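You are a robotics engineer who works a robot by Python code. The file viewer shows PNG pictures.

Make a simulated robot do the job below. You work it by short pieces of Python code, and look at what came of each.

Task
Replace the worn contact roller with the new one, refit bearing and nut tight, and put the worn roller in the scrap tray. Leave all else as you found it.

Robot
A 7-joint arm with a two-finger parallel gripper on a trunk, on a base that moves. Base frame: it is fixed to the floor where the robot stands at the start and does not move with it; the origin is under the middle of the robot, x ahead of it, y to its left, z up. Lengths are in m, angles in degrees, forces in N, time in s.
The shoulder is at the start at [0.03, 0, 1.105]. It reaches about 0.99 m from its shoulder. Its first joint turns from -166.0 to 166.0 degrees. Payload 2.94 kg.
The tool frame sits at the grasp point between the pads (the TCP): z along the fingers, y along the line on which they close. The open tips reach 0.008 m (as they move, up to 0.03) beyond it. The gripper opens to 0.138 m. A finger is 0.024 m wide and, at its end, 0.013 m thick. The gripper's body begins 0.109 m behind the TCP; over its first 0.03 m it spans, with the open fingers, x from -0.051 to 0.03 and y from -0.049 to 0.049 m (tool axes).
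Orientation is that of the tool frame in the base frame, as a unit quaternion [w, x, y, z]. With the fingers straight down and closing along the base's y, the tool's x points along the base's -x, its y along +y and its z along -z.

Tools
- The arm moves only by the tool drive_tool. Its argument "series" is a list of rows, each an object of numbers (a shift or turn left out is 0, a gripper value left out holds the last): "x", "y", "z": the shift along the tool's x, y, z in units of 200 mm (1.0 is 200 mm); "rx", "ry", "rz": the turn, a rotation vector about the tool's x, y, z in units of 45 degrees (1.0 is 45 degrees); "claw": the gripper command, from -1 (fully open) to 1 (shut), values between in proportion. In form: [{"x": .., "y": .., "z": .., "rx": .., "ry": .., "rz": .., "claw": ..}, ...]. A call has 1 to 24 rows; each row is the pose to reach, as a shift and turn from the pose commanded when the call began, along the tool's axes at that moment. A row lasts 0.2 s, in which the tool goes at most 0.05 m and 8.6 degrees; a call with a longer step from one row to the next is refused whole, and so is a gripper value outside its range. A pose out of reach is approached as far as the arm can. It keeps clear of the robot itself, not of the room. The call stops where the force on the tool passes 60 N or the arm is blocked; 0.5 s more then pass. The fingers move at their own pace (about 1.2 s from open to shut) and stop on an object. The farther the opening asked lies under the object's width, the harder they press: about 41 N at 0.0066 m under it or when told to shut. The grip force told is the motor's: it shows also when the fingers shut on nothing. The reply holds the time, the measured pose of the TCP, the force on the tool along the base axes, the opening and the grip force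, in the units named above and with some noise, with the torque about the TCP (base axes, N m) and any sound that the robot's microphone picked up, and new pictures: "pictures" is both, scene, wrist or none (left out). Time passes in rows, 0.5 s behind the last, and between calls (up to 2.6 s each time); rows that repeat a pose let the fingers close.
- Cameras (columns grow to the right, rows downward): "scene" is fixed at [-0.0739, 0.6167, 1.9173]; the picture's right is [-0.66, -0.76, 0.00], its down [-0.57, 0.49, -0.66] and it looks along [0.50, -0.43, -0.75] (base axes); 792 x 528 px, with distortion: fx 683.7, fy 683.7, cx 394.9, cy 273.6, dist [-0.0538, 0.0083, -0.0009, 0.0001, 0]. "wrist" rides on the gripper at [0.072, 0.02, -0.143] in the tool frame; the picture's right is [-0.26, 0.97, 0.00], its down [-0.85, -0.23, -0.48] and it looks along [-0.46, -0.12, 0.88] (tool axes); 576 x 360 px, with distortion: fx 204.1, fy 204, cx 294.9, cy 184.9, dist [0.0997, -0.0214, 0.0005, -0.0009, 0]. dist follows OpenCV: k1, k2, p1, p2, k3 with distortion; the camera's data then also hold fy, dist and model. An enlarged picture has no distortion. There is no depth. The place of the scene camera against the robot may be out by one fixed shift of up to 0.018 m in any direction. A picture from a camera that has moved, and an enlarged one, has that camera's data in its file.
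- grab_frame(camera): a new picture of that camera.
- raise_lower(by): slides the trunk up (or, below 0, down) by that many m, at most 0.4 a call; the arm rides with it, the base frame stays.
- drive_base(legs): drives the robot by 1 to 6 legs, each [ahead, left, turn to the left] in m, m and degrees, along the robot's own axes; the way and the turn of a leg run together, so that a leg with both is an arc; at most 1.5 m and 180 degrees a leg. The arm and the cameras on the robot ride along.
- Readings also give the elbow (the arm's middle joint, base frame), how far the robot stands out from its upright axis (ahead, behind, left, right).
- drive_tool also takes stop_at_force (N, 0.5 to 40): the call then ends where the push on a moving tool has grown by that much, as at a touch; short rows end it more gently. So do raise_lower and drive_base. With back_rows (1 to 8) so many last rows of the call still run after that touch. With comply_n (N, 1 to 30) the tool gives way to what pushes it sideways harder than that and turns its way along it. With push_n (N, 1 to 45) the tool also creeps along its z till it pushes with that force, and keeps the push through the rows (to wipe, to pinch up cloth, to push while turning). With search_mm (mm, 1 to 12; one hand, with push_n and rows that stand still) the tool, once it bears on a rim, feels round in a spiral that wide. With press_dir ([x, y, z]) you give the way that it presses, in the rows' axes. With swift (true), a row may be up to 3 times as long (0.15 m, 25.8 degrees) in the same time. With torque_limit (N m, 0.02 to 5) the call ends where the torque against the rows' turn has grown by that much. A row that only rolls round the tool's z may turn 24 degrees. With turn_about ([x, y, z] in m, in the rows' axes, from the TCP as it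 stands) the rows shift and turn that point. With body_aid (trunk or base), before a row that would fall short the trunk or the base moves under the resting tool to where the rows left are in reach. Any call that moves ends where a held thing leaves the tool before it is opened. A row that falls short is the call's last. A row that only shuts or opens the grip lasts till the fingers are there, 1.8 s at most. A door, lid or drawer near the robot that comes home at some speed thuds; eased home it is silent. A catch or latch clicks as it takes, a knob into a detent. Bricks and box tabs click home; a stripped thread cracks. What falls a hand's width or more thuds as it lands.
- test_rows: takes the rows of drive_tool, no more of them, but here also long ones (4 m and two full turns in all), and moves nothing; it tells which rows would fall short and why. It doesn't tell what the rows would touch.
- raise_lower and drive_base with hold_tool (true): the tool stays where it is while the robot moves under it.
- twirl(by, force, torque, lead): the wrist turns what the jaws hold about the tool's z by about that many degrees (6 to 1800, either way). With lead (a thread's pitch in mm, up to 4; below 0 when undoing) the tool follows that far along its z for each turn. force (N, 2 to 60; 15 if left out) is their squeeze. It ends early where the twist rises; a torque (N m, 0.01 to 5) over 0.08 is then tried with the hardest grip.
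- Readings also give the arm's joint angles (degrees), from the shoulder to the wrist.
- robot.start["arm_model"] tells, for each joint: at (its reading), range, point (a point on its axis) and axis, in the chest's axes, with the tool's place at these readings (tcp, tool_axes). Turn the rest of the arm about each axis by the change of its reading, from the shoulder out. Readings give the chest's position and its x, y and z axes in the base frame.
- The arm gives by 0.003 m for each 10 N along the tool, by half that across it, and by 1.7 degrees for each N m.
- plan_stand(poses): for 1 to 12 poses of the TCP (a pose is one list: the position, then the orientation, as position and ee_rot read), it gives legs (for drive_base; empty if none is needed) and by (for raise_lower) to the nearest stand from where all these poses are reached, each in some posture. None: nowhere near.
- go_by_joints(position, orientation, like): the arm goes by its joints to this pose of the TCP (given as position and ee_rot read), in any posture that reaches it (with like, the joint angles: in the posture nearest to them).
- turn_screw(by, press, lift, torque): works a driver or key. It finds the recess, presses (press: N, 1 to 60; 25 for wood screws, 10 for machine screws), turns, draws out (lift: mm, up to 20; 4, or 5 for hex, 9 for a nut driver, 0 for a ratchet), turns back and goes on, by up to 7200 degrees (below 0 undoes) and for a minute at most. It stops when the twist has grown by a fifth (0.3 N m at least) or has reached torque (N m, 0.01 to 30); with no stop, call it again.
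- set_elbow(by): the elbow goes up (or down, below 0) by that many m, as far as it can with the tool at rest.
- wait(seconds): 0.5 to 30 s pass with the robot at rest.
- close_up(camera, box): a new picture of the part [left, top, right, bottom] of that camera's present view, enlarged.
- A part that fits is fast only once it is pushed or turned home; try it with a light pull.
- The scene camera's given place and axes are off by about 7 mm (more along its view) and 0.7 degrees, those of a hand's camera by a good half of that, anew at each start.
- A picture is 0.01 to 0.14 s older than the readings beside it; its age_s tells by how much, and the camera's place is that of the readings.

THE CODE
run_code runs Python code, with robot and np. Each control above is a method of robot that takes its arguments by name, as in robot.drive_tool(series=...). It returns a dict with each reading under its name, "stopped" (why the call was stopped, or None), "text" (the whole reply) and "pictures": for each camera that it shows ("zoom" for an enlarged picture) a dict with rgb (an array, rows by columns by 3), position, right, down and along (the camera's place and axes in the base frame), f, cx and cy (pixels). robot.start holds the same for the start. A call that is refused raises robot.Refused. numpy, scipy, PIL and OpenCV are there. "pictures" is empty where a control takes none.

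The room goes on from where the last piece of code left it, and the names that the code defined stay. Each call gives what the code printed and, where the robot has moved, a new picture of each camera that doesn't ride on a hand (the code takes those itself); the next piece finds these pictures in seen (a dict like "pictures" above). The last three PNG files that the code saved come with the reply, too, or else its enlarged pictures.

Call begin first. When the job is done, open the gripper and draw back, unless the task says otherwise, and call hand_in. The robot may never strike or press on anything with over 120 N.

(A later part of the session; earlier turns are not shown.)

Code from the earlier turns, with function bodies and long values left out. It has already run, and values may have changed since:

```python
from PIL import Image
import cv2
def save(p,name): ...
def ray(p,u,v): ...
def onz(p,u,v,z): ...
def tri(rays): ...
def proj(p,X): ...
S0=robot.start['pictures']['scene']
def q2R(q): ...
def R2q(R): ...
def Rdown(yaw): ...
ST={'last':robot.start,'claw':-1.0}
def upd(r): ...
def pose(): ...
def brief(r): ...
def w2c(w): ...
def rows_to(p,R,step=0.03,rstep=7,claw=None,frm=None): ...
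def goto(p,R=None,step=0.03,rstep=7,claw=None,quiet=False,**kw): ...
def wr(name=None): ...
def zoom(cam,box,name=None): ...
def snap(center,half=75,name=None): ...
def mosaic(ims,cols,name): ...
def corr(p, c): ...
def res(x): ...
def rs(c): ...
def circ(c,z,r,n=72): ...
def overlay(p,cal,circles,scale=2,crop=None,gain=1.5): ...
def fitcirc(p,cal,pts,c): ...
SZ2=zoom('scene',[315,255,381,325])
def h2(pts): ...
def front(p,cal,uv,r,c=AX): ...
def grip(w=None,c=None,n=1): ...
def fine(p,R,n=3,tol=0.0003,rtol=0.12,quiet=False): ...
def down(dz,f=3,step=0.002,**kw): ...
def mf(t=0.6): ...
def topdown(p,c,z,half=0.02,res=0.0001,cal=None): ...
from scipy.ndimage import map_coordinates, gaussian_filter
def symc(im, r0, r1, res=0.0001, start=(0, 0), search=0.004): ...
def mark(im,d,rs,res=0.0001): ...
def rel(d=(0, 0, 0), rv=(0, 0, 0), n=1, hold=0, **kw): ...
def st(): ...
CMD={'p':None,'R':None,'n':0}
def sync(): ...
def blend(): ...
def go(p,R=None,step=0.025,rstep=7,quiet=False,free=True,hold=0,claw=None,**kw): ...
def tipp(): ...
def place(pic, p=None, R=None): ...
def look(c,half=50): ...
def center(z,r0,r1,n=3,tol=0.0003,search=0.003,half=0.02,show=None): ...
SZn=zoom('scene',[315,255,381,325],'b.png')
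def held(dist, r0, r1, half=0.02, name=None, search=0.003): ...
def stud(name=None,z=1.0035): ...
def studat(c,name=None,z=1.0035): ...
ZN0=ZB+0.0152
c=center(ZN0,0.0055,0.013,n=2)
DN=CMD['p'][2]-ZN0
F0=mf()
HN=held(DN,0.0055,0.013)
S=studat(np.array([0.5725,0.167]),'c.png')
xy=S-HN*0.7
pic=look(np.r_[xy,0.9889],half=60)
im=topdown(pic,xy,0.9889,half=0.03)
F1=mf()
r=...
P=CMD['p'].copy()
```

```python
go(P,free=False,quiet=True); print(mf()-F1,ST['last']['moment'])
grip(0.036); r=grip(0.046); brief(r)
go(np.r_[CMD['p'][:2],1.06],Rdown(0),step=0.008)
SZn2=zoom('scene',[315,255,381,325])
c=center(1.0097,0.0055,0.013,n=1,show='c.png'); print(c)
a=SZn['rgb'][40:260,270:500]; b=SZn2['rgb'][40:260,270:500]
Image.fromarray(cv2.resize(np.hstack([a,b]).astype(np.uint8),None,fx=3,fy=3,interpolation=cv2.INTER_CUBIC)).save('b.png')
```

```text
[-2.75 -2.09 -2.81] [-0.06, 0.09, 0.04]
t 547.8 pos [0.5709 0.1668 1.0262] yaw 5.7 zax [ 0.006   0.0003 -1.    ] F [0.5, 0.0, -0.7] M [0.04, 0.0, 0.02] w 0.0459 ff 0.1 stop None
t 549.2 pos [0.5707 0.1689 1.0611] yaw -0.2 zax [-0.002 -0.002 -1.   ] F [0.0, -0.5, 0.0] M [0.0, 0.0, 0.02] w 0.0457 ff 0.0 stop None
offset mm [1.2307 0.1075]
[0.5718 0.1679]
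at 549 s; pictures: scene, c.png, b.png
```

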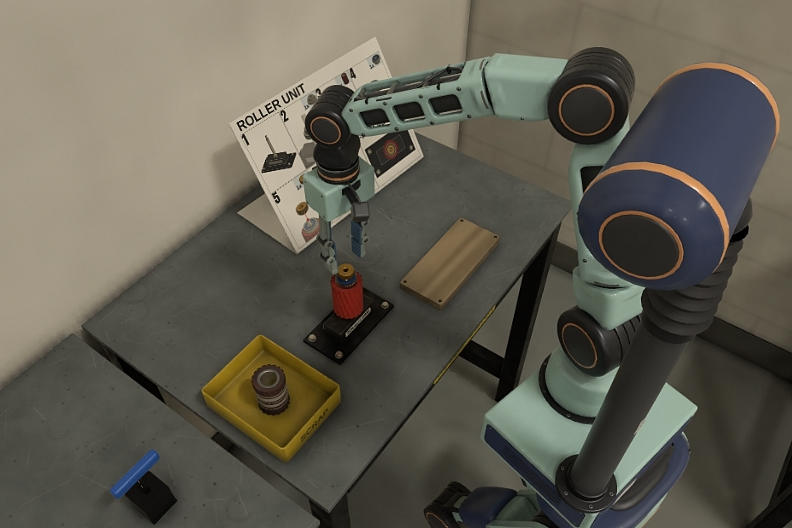

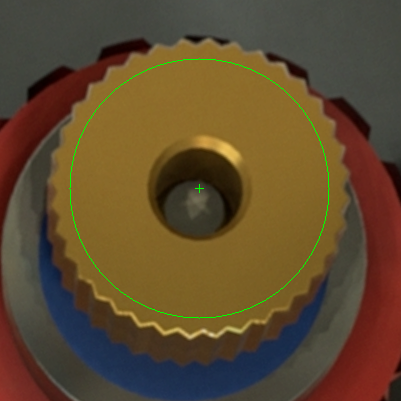

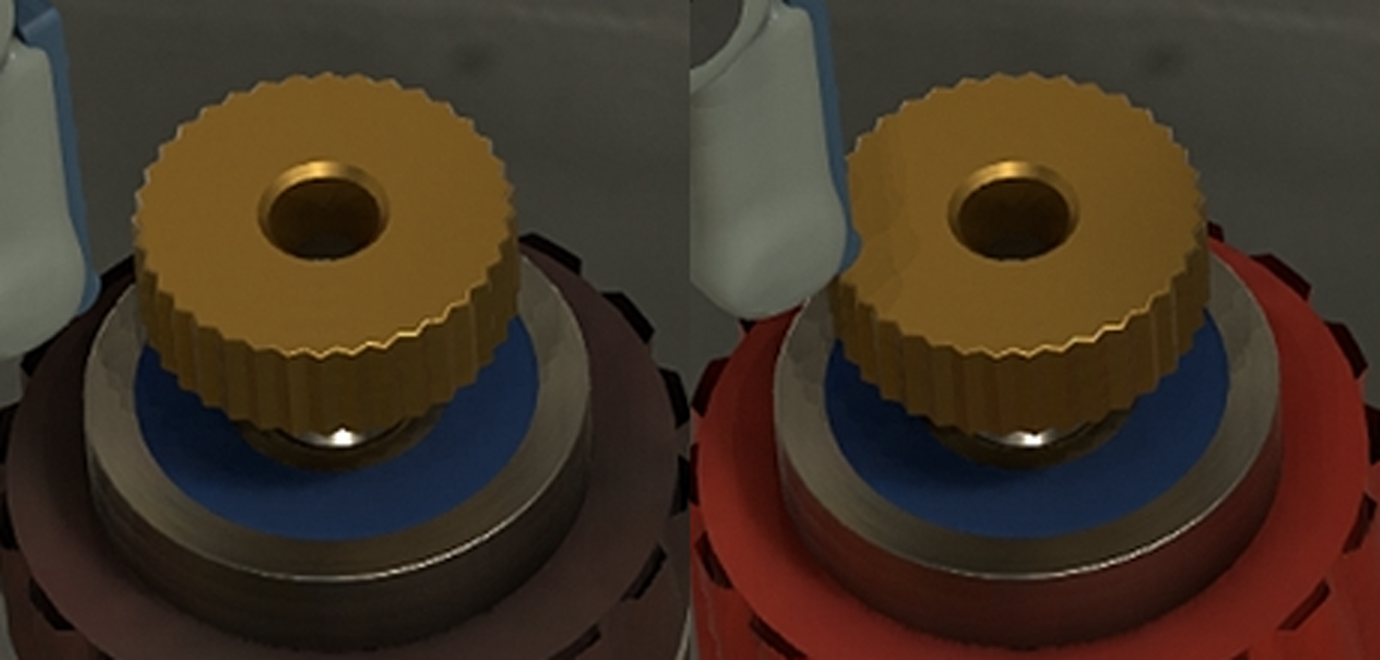

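```python
go(np.r_[c,1.045],Rdown(90),quiet=True)
c=center(1.0097,0.0055,0.013,n=2)
go(np.r_[c,1.0255],step=0.004,stop_at_force=4,free=False)
c=center(1.0097,0.0055,0.013,n=3)
F1=mf(); r=grip(0.026); brief(r); print(mf()-F1)
P=CMD['p'].copy()
for yaw in (84,75,60,30,0,-45,-90):
    r=go(P-[0,0,0.0003+(90-yaw)/360*0.00125],Rdown(yaw),rstep=3 if yaw>50 else 6,free=False,torque_limit=0.25)
    if r['stopped']: break
print(mf()-F1, ST['last']['joint angles'])
zoom('scene',[305,225,391,305],'b.png'); zoom('wrist',[235,110,355,230],'a.png')
```

```text
offset mm [-0.3555  0.607 ]
offset mm [-0.1908  0.4008]
t 554.0 pos [0.573  0.1682 1.0255] yaw 90.0 zax [ 0.     -0.0028 -1.    ] F [-0.6, -0.5, 0.2] M [0.05, -0.01, 0.03] w 0.0456 ff 0.1 stop None
offset mm [-0.2646 -1.0475]
offset mm [-0.0124  0.4986]
offset mm [ 0.7683 -0.1104]
t 556.4 pos [0.5713 0.1673 1.0247] yaw 90.2 zax [ 0.0028 -0.0028 -1.    ] F [0.6, -0.2, -0.2] M [0.02, -0.01, 0.0] w 0.0295 ff 15.3 stop None
[ 1.2  -0.53  0.67]
t 558.4 pos [0.5714 0.1673 1.0247] yaw 83.9 zax [ 0.0012 -0.0043 -1.    ] F [0.2, -0.1, 0.0] M [0.02, -0.01, 0.03] w 0.0295 ff 15.4 stop None
t 559.4 pos [0.5714 0.1672 1.0246] yaw 74.6 zax [ 0.0048  0.0036 -1.    ] F [-1.0, -0.4, -0.4] M [0.0, 0.03, 0.01] w 0.0295 ff 15.9 stop None
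t 560.8 pos [0.5715 0.1672 1.0246] yaw 60.2 zax [ 0.0035  0.002  -1.    ] F [1.9, -2.2, 0.8] M [0.0, 0.01, 0.04] w 0.0295 ff 16.0 stop None
t 562.1 pos [0.5717 0.167  1.0244] yaw 29.8 zax [ 0.0063 -0.0004 -1.    ] F [2.3, -1.9, 0.4] M [-0.01, 0.02, 0.01] w 0.0295 ff 15.1 stop None
t 563.5 pos [0.572  0.1674 1.0248] yaw -0.5 zax [ 0.     0.002 -1.   ] F [1.1, -1.8, 0.4] M [-0.07, -0.04, -0.02] w 0.0295 ff 15.8 stop None
t 565.5 pos [0.5718 0.1672 1.0246] yaw -44.9 zax [ 0.0037 -0.0015 -1.    ] F [2.6, -2.3, 0.0] M [-0.02, -0.04, 0.06] w 0.0295 ff 15.1 stop None
t 567.4 pos [0.5715 0.1673 1.0245] yaw -90.0 zax [ 0.0014 -0.0042 -1.    ] F [1.8, -4.2, -0.5] M [-0.09, -0.01, -0.01] w 0.0295 ff 15.5 stop None
[ 1.19 -4.57  0.42] [-5.8, 15.3, 19.3, 105.7, -6.1, 60.1, 117.6]
at 568 s; pictures: scene, b.png, a.png
```

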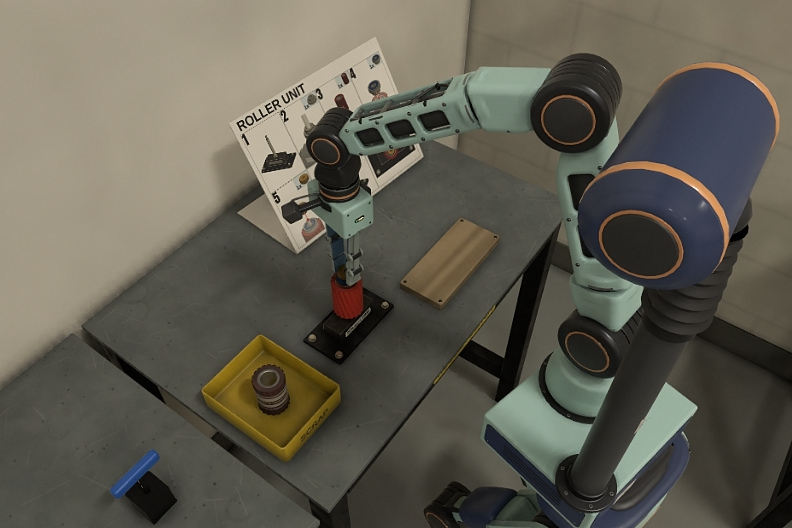

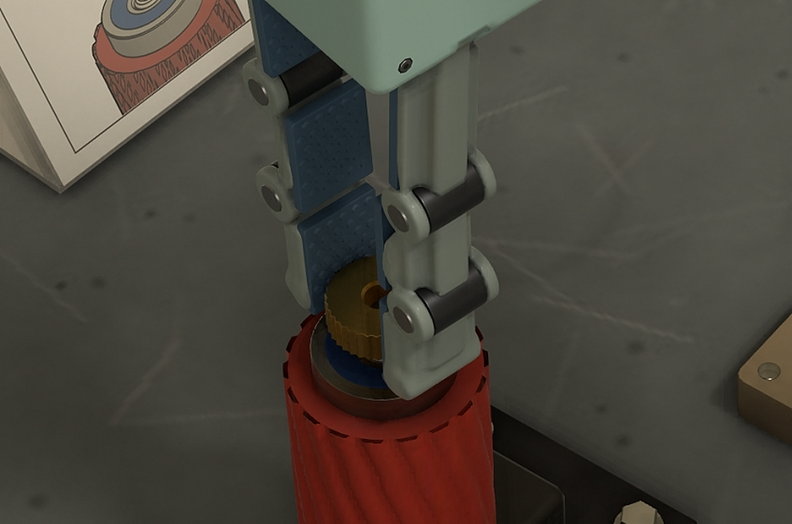

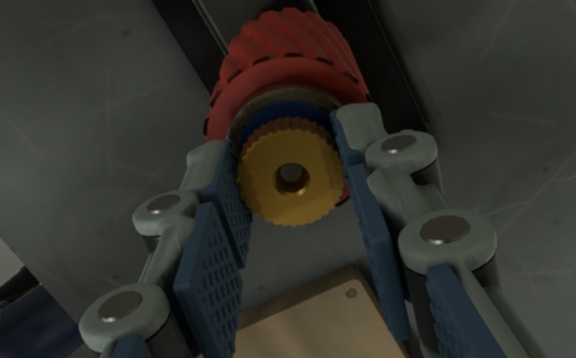

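```python
go(CMD['p']+[0.0003,-0.0005,0],free=False,quiet=True); print(mf()-F1)
grip(0.038); go(CMD['p'],Rdown(90),free=False)
c=center(1.0091,0.0055,0.013,n=1)
r=upd(robot.twirl(by=1080,force=15,lead=1.25)); print(r['text'])
zoom('scene',[305,225,391,305],'b.png'); zoom('wrist',[235,110,355,230],'a.png')
```

```text
[ 0.7  -1.93  0.26]
t 576.2 pos [0.5726 0.1669 1.0246] yaw 90.0 zax [-0.0042  0.0014 -1.    ] F [-0.8, -0.3, -0.5] M [-0.02, -0.01, 0.0] w 0.0378 ff 0.0 stop None
offset mm [ 0.1013 -0.6322]
time_s: 632.0
position: [0.572, 0.1668, 1.0205]
ee_rot: [0.005, 0.711, 0.703, -0.002]
wrist_force: [0.1, -0.2, -0.9]
mean force: [0.17, -0.06, -0.01]
moment: [0.03, -0.02, -0.01]
grip_width: 0.044
finger_force: 0.1
joint angles: [-22.7, 14.7, -0.3, 106.2, -0.6, 58.9, 113.5]
elbow: [0.277, 0.0485, 1.4435]
trunk travel left (down, up): [-0.324, 0.13]
robot x, y, heading: [0.1364, 0.0027, 0.0]
stands out: [0.488, 0.283, 0.283, 0.283]
chest position: [0.1317, -0.0002, 1.1037]
chest axes: [[1.0, 0.001, 0.0], [-0.001, 1.0, 0.0], [0.0, 0.0, 1.0]]
fingers rolled: 1080.0
strokes: 7
at 632 s; pictures: scene, b.png, a.png
```

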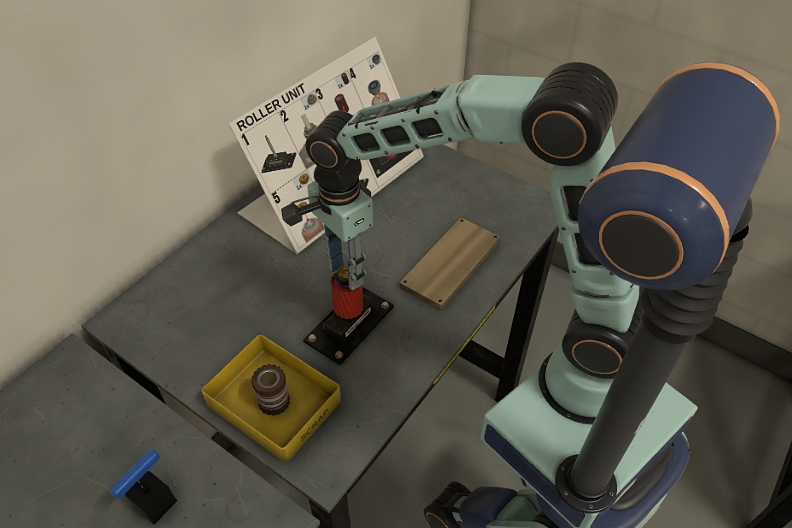

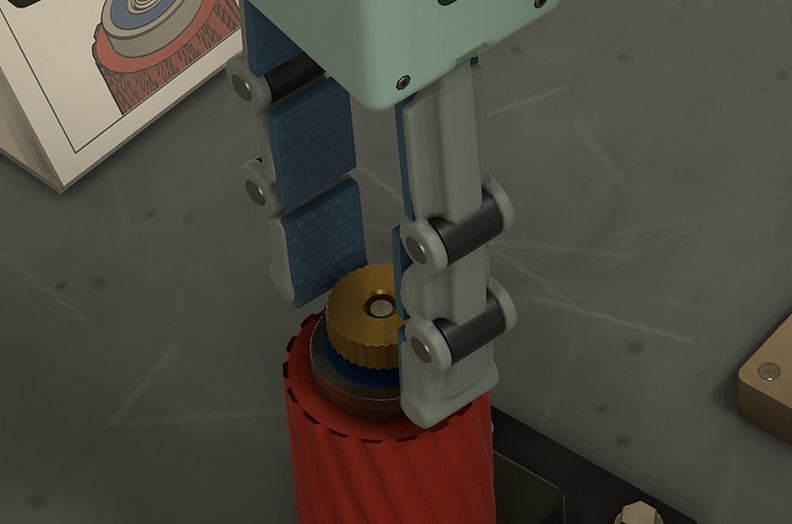

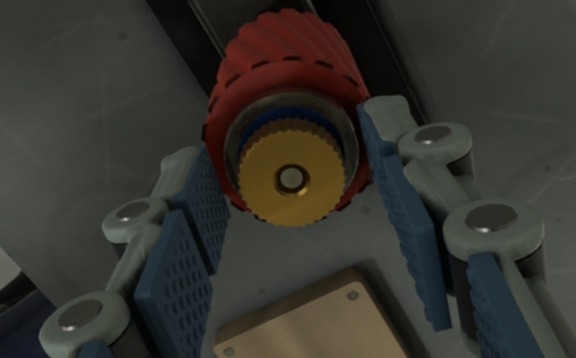

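```python
sync()
go(CMD['p']+[0,0,0.0005],Rdown(0),quiet=True); go(CMD['p'],Rdown(90),quiet=True); go(CMD['p'],Rdown(150))
c=center(1.0048,0.0055,0.013,n=3)
F1=mf(); r=grip(c=1); brief(r); print(mf()-F1, ST['last']['joint angles'])
P=CMD['p'].copy(); yaw=150
def mz():
    return np.mean([upd(robot.wait(seconds=0.5))['moment'][2] for _ in range(2)])
while yaw>-125:
    yaw-=20
    r=go(P-[0,0,(150-yaw)/360*0.00125],Rdown(yaw),rstep=4,free=False,torque_limit=0.2)
    if r['stopped'] or r['moment'][2]>0.1: break
print(yaw,mz(),ST['last']['joint angles'])
```

```text
t 640.0 pos [0.5707 0.1659 1.0212] yaw 149.8 zax [-0.0019  0.0005 -1.    ] F [0.3, -0.3, -0.4] M [-0.01, -0.01, 0.0] w 0.044 ff 0.1 stop None
offset mm [0.3177 0.6566]
offset mm [0.3156 0.5146]
offset mm [-0.3737 -0.1188]
t 642.4 pos [0.5731 0.1667 1.0217] yaw 150.1 zax [-0.003  -0.0033 -1.    ] F [-0.4, -1.2, 0.7] M [-0.06, 0.02, 0.05] w 0.0287 ff 40.5 stop None
[-0.96 -2.11 -0.03] [6.8, 17.4, 34.4, 105.9, -11.3, 60.3, -117.9]
t 644.4 pos [0.5732 0.1667 1.0215] yaw 129.8 zax [-0.0036  0.0017 -1.    ] F [-1.6, -2.7, -0.5] M [-0.05, 0.06, 0.04] w 0.0287 ff 40.7 stop None
t 645.8 pos [0.5732 0.1668 1.0213] yaw 110.3 zax [ 0. -0. -1.] F [-3.0, -1.8, 2.2] M [-0.17, 0.13, -0.02] w 0.0287 ff 41.1 stop None
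t 647.3 pos [0.5734 0.1669 1.0212] yaw 90.2 zax [ 0.     -0.0028 -1.    ] F [-1.3, -2.4, -0.6] M [-0.08, 0.08, 0.04] w 0.0287 ff 40.5 stop None
t 648.6 pos [0.5722 0.1674 1.0206] yaw 70.0 zax [ 0.0016  0.0011 -1.    ] F [0.5, -0.5, 0.0] M [-0.02, -0.01, 0.02] w 0.0287 ff 40.8 stop None
t 649.9 pos [0.5724 0.1674 1.0205] yaw 50.2 zax [-0.0018 -0.0008 -1.    ] F [-1.1, -2.1, 1.2] M [0.01, 0.0, 0.03] w 0.0287 ff 41.2 stop None
t 651.3 pos [0.5723 0.1672 1.0204] yaw 30.1 zax [ 0.0014  0.0025 -1.    ] F [1.7, -0.9, 0.1] M [-0.01, 0.04, 0.04] w 0.0287 ff 41.0 stop None
t 652.6 pos [0.5724 0.1671 1.0204] yaw 10.1 zax [ 0.0042 -0.0016 -1.    ] F [-0.3, -4.6, 0.3] M [-0.04, -0.04, 0.03] w 0.0287 ff 40.7 stop None
t 654.1 pos [0.5724 0.167  1.0202] yaw -10.0 zax [ 0.0038 -0.0023 -1.    ] F [0.6, -4.3, 0.0] M [-0.06, -0.02, 0.14] w 0.0287 ff 40.9 stop None
-10 0.15 [-14.2, 14.9, 9.4, 106.2, -3.1, 58.9, 34.9]
at 655 s; pictures: scene, 778_zoom.png, 780_zoom.png, 782_zoom.png
```

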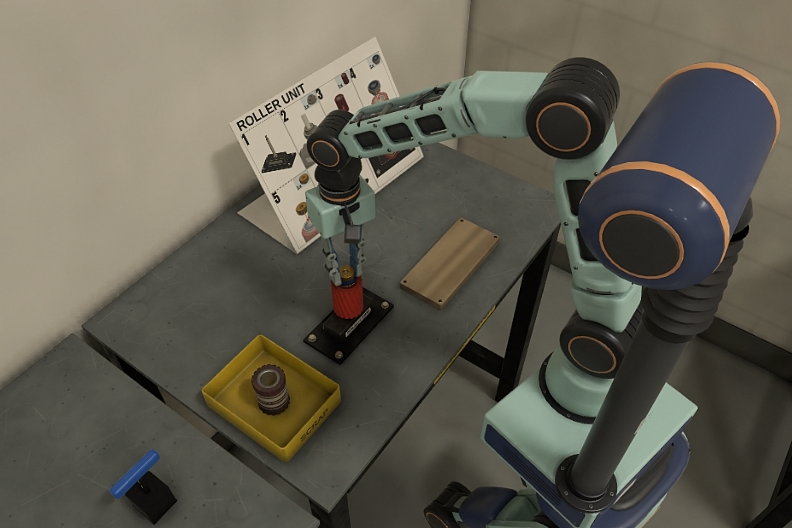

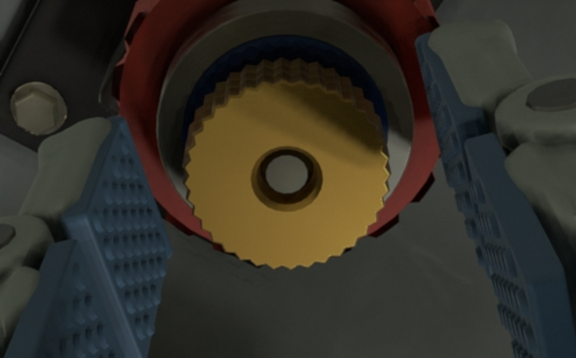

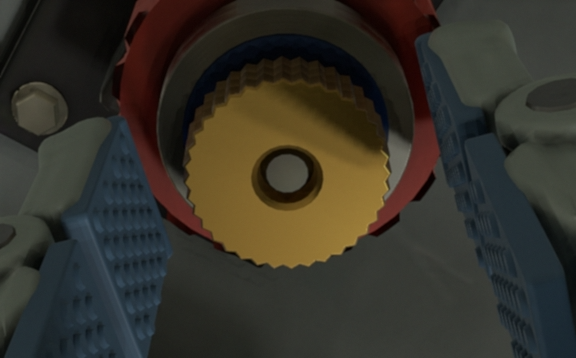

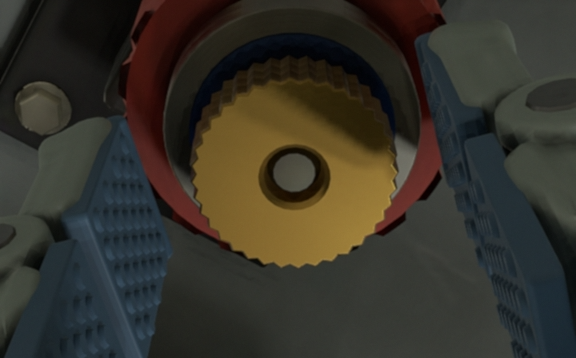

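```python
P=CMD['p']+[0,-0.0004,0]
def knurl():
    # phase of the knurl teeth in the tool frame (shows slip between pads and nut)
    c=CMD['p'][:2]; pic=look(np.r_[c,1.0045]); im=topdown(pic,c,1.0045); d=symc(im,0.001,0.012,search=0.0015)
    yw=np.arctan2(-CMD['R'][1,0],-CMD['R'][0,0])
    t=np.radians(np.linspace(-50,35,300)); n=200
    g=im[...,0].astype(float)-im[...,2]
    v=np.mean([map_coordinates(g,[n-(d[0]+r_*np.cos(t+yw))/1e-4,n-(d[1]+r_*np.sin(t+yw))/1e-4],order=1) for r_ in (0.0147,0.0149,0.0151,0.0153)],0)
    v=v-np.polyval(np.polyfit(t,v,3),t)
    ks=np.arange(30,50); a=[abs((v*np.exp(-1j*k*t)).sum()) for k in ks]; 
    k=40; return ks[int(np.argmax(a))], round(float(np.degrees(np.angle((v*np.exp(-1j*k*t)).sum()))/k),2)
print(knurl())
while yaw>-70:
    yaw-=4
    r=go(P-[0,0,(-10-yaw)/360*0.00125],Rdown(yaw),rstep=2,free=False,quiet=True,torque_limit=0.35)
    m=mz(); print(yaw,round(m,3),r['stopped'],ST['last']['wrist_force'],ST['last']['grip_width'],knurl(),[l for l in r['text'].split('\n') if 'sound' in l or 'crack' in l])
    if r['stopped'] or m>0.47: break
zoom('wrist',[235,110,355,230],'a.png')
```

```text
(np.int64(37), 3.97)
-14 0.155 None [0.4, -0.1, -0.2] 0.0287 (np.int64(37), 3.8) []
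-18 0.21 None [-0.1, 0.3, 0.5] 0.0287 (np.int64(37), 3.76) []
-22 0.285 None [0.9, -1.3, 0.0] 0.0287 (np.int64(37), 3.79) []
-26 0.295 None [1.7, -2.2, 0.3] 0.0287 (np.int64(37), 3.76) []
-30 0.41 None [-0.6, -2.2, -0.4] 0.0294 (np.int64(37), 2.27) []
-34 0.37 None [-0.7, -2.9, -0.2] 0.0294 (np.int64(37), -1.65) []
-38 0.305 None [0.5, -0.1, -0.8] 0.0299 (np.int64(37), 3.63) []
-42 0.185 None [0.3, -2.7, -1.0] 0.0295 (np.int64(37), -0.17) []
-46 0.1 None [0.0, -3.2, 0.0] 0.0295 (np.int64(37), -4.03) []
-50 0.23 None [-1.2, -0.8, 0.4] 0.0288 (np.int64(37), 1.78) []
-54 0.4 None [-2.4, -2.1, 0.4] 0.029 (np.int64(37), -1.44) []
-58 0.34 None [-1.4, -1.0, -0.6] 0.0298 (np.int64(37), 3.83) []
-62 0.26 None [-0.9, -1.6, 0.5] 0.0298 (np.int64(37), 0.12) []
-66 0.205 None [-1.2, 0.4, 0.0] 0.0293 (np.int64(37), -3.62) []
-70 0.22 None [-2.2, -0.6, -2.4] 0.0293 (np.int64(37), 2.15) []
at 682 s; pictures: scene, a.png
```

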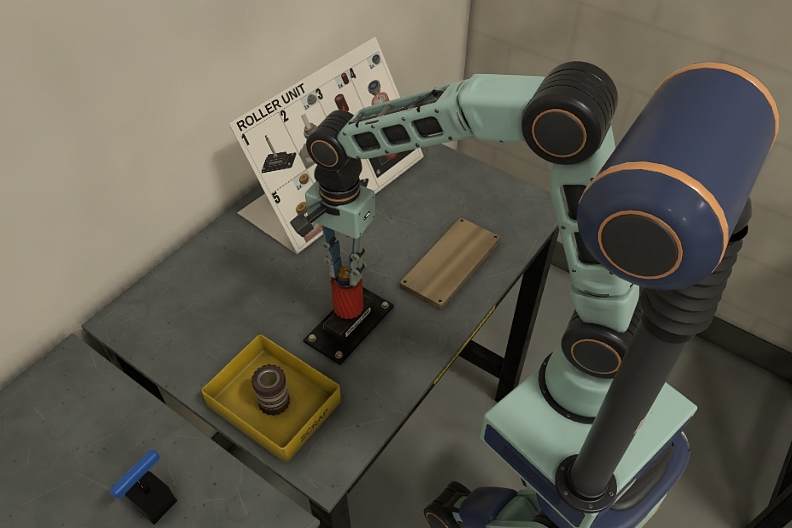

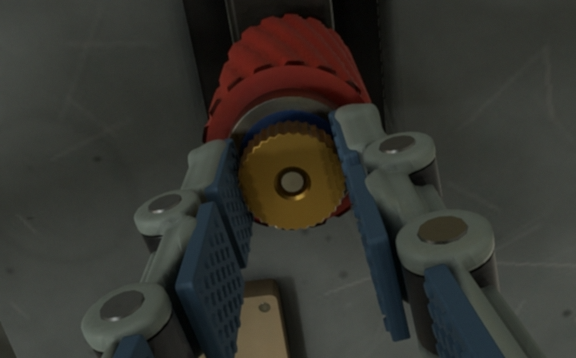

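```python
grip(0.038); grip(0.046); go(CMD['p'],Rdown(0),free=False)
def knurl_abs(name=None,z=1.0045):
    c=CMD['p'][:2]; pic=look(np.r_[c,z]); im=topdown(pic,c,z); d=symc(im,0.001,0.012,search=0.002)
    yw=np.arctan2(-CMD['R'][1,0],-CMD['R'][0,0])
    t=np.radians(np.linspace(-75,55,500))+yw; n=200
    g=im[...,0].astype(float)-im[...,2]
    v=np.mean([map_coordinates(g,[n-(d[0]+r_*np.cos(t))/1e-4,n-(d[1]+r_*np.sin(t))/1e-4],order=1) for r_ in (0.0146,0.0148,0.015,0.0152)],0)
    v=v-np.polyval(np.polyfit(t-yw,v,4),t-yw)
    ks=np.arange(30,46,0.25); a=[abs((v*np.exp(-1j*k*t)).sum()) for k in ks]
    if name: Image.fromarray(mark(im,d,[0.0055])).save(name)
    return float(ks[int(np.argmax(a))]), round(float(-np.degrees(np.angle((v*np.exp(-1j*36*t)).sum()))/36),2), d*1000
c=center(1.0045,0.001,0.012,n=2)
print(knurl_abs('c.png'))
r=upd(robot.twirl(by=60,force=41,torque=0.5,lead=1.25)); print(r['text'])
sync(); go(CMD['p'],Rdown(0)); print(knurl_abs('a.png'))
```

```text
t 686.8 pos [0.5722 0.1675 1.0198] yaw 0.2 zax [ 0.002  0.002 -1.   ] F [0.5, 0.1, -0.4] M [-0.06, -0.03, -0.01] w 0.0452 ff 0.0 stop None
offset mm [-0.081  -0.8328]
offset mm [-0.2471  0.6751]
(37.0, -0.6, array([-0.246 ,  0.6708]))
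time_s: 693.9
position: [0.5723, 0.1674, 1.0193]
ee_rot: [0.0, 0.498, 0.867, 0.001]
wrist_force: [-0.8, -0.8, 0.0]
mean force: [0.11, 0.04, -0.26]
moment: [0.03, -0.03, 0.0]
grip_width: 0.0442
finger_force: 0.1
joint angles: [-20.4, 14.7, 1.9, 106.3, -0.5, 58.9, 82.4]
elbow: [0.2807, 0.0471, 1.4438]
trunk travel left (down, up): [-0.324, 0.13]
robot x, y, heading: [0.1364, 0.0027, 0.0]
stands out: [0.496, 0.283, 0.283, 0.283]
chest position: [0.132, -0.0001, 1.1039]
chest axes: [[1.0, 0.001, 0.0], [-0.001, 1.0, 0.0], [0.0, 0.0, 1.0]]
fingers rolled: 60.0
strokes: 1
t 696.1 pos [0.5719 0.167  1.019 ] yaw -0.2 zax [ 0.002  0.004 -1.   ] F [0.4, 0.9, -0.8] M [-0.04, -0.01, -0.02] w 0.0433 ff 0.0 stop None
(37.0, -0.41, array([-0.1319,  0.5213]))
at 696 s; pictures: scene, c.png, a.png
```

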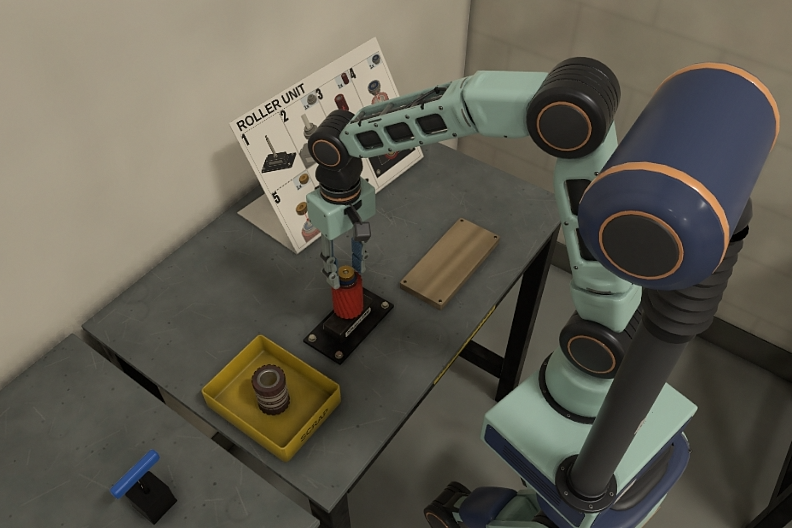

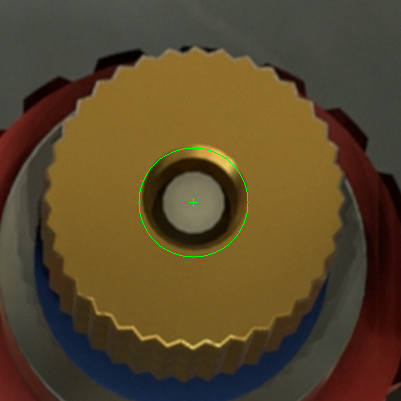

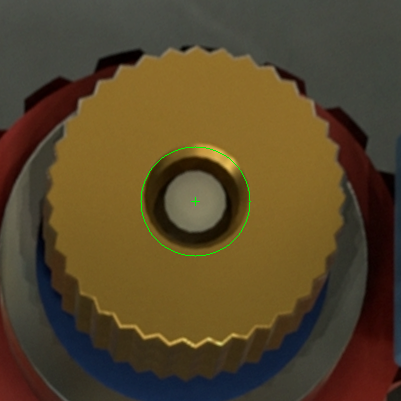

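```python
grip(0.06)
go(np.r_[CMD['p'][:2],1.10],step=0.012); grip(c=-1)
go([0.47,-0.05,1.16],step=0.03)
upd(robot.wait(seconds=2))
SF=zoom('scene',[315,255,381,325])
a=SZ2['rgb'][40:500,240:530]; b=SF['rgb'][40:500,240:530]
Image.fromarray(cv2.resize(np.hstack([a,b]).astype(np.uint8),None,fx=2,fy=2,interpolation=cv2.INTER_CUBIC)).save('a.png')
zoom('scene',[180,240,420,470],'b.png')
S1=robot.grab_frame(camera='scene')['pictures']['scene']
d=np.abs(cv2.GaussianBlur(S1['rgb'].astype(np.float32),(3,3),0)-cv2.GaussianBlur(S0['rgb'].astype(np.float32),(3,3),0)).max(2)
Image.fromarray(np.clip(d*4,0,255).astype(np.uint8)).save('c.png')
print(ST['last']['text'])
```

```text
t 698.6 pos [0.5725 0.1669 1.0998] yaw -0.2 zax [ 0.002  0.004 -1.   ] F [-0.6, -0.4, 0.1] M [0.01, 0.03, 0.0] w 0.0599 ff 0.8 stop None
t 701.8 pos [ 0.4697 -0.0506  1.1608] yaw -0.2 zax [ 0.004  0.008 -1.   ] F [0.5, -0.1, 0.9] M [-0.04, 0.02, 0.01] w 0.138 ff 0.0 stop None
time_s: 703.8
position: [0.4699, -0.0506, 1.1607]
ee_rot: [0.001, 0.002, 1.0, 0.001]
wrist_force: [-1.1, 0.1, -0.4]
mean force: [0.26, 0.08, 0.05]
moment: [0.03, -0.01, 0.05]
grip_width: 0.138
finger_force: 0.1
joint angles: [2.3, -11.6, -6.2, 112.1, -1.0, 79.4, -7.8]
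elbow: [0.1243, -0.0033, 1.4616]
trunk travel left (down, up): [-0.324, 0.13]
robot x, y, heading: [0.1364, 0.0027, 0.0]
stands out: [0.389, 0.283, 0.283, 0.283]
chest position: [0.132, -0.0001, 1.1039]
chest axes: [[1.0, 0.001, 0.0], [-0.001, 1.0, 0.0], [0.0, 0.0, 1.0]]
at 704 s; pictures: scene, a.png, b.png, c.png
```

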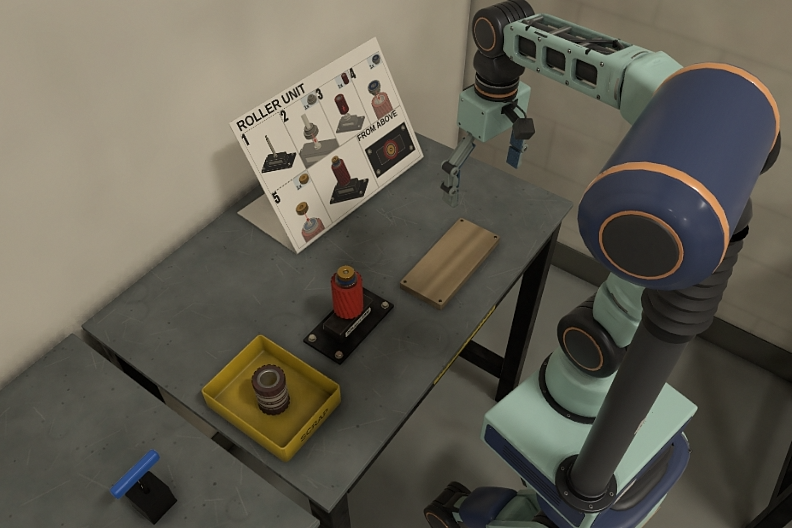

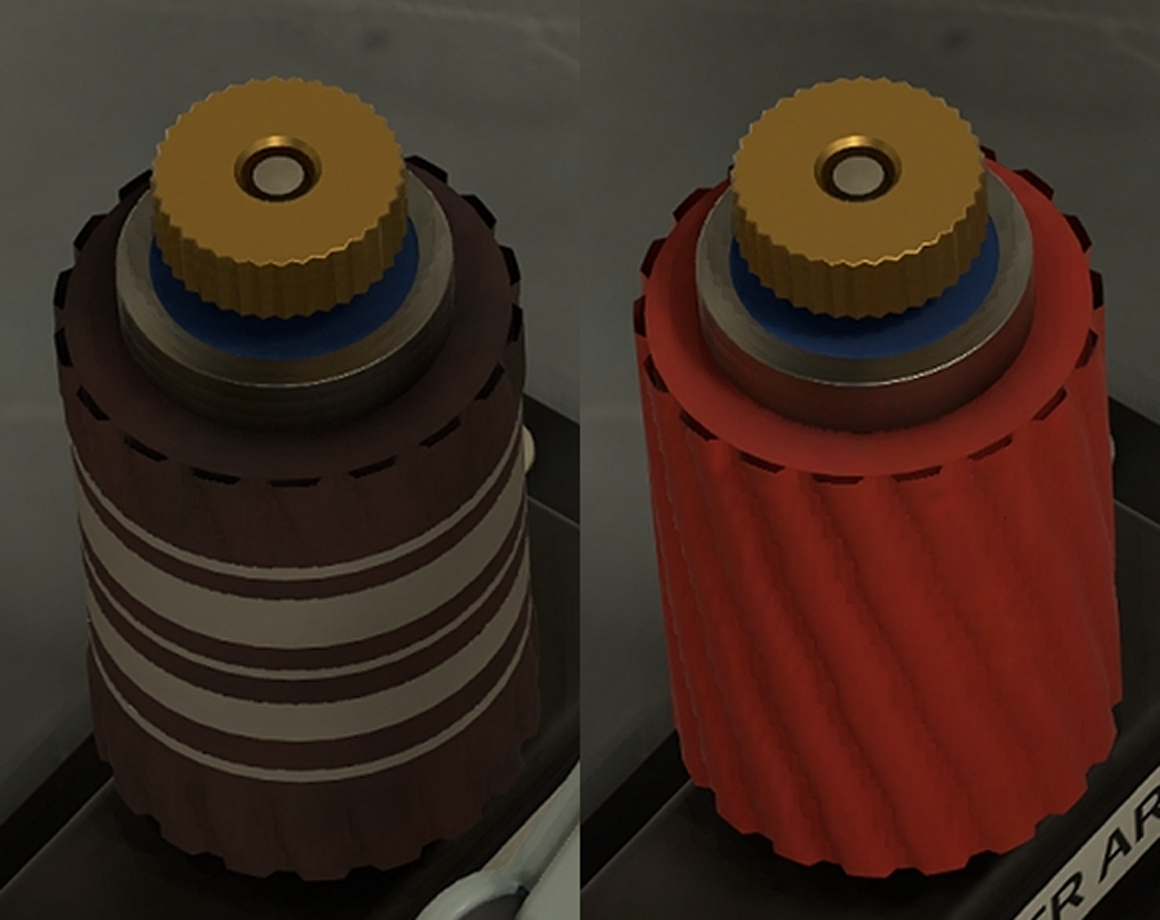

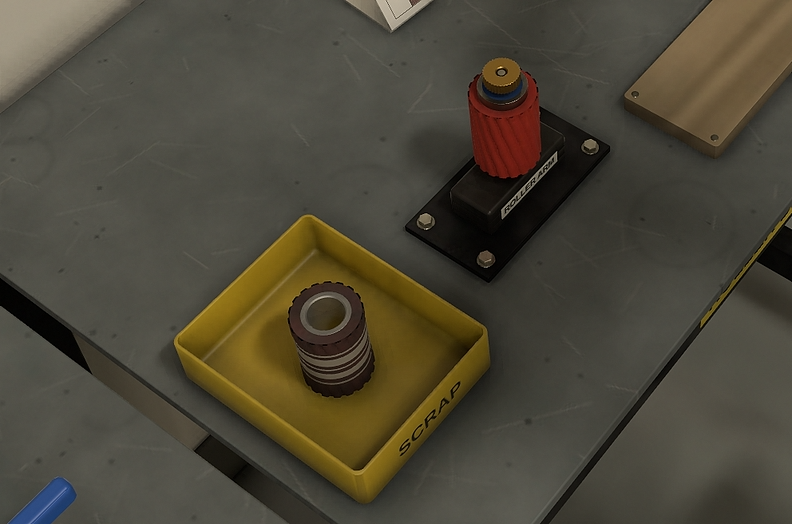

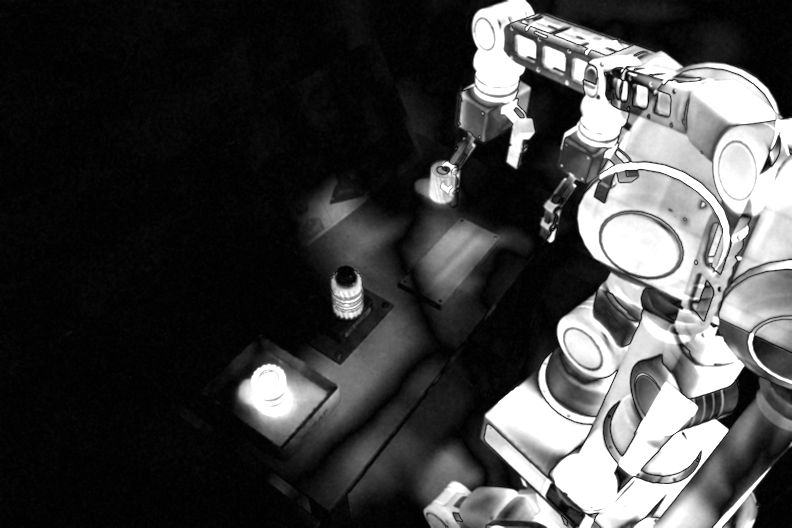

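Request:
hand_in()

```text
Handed in.
```

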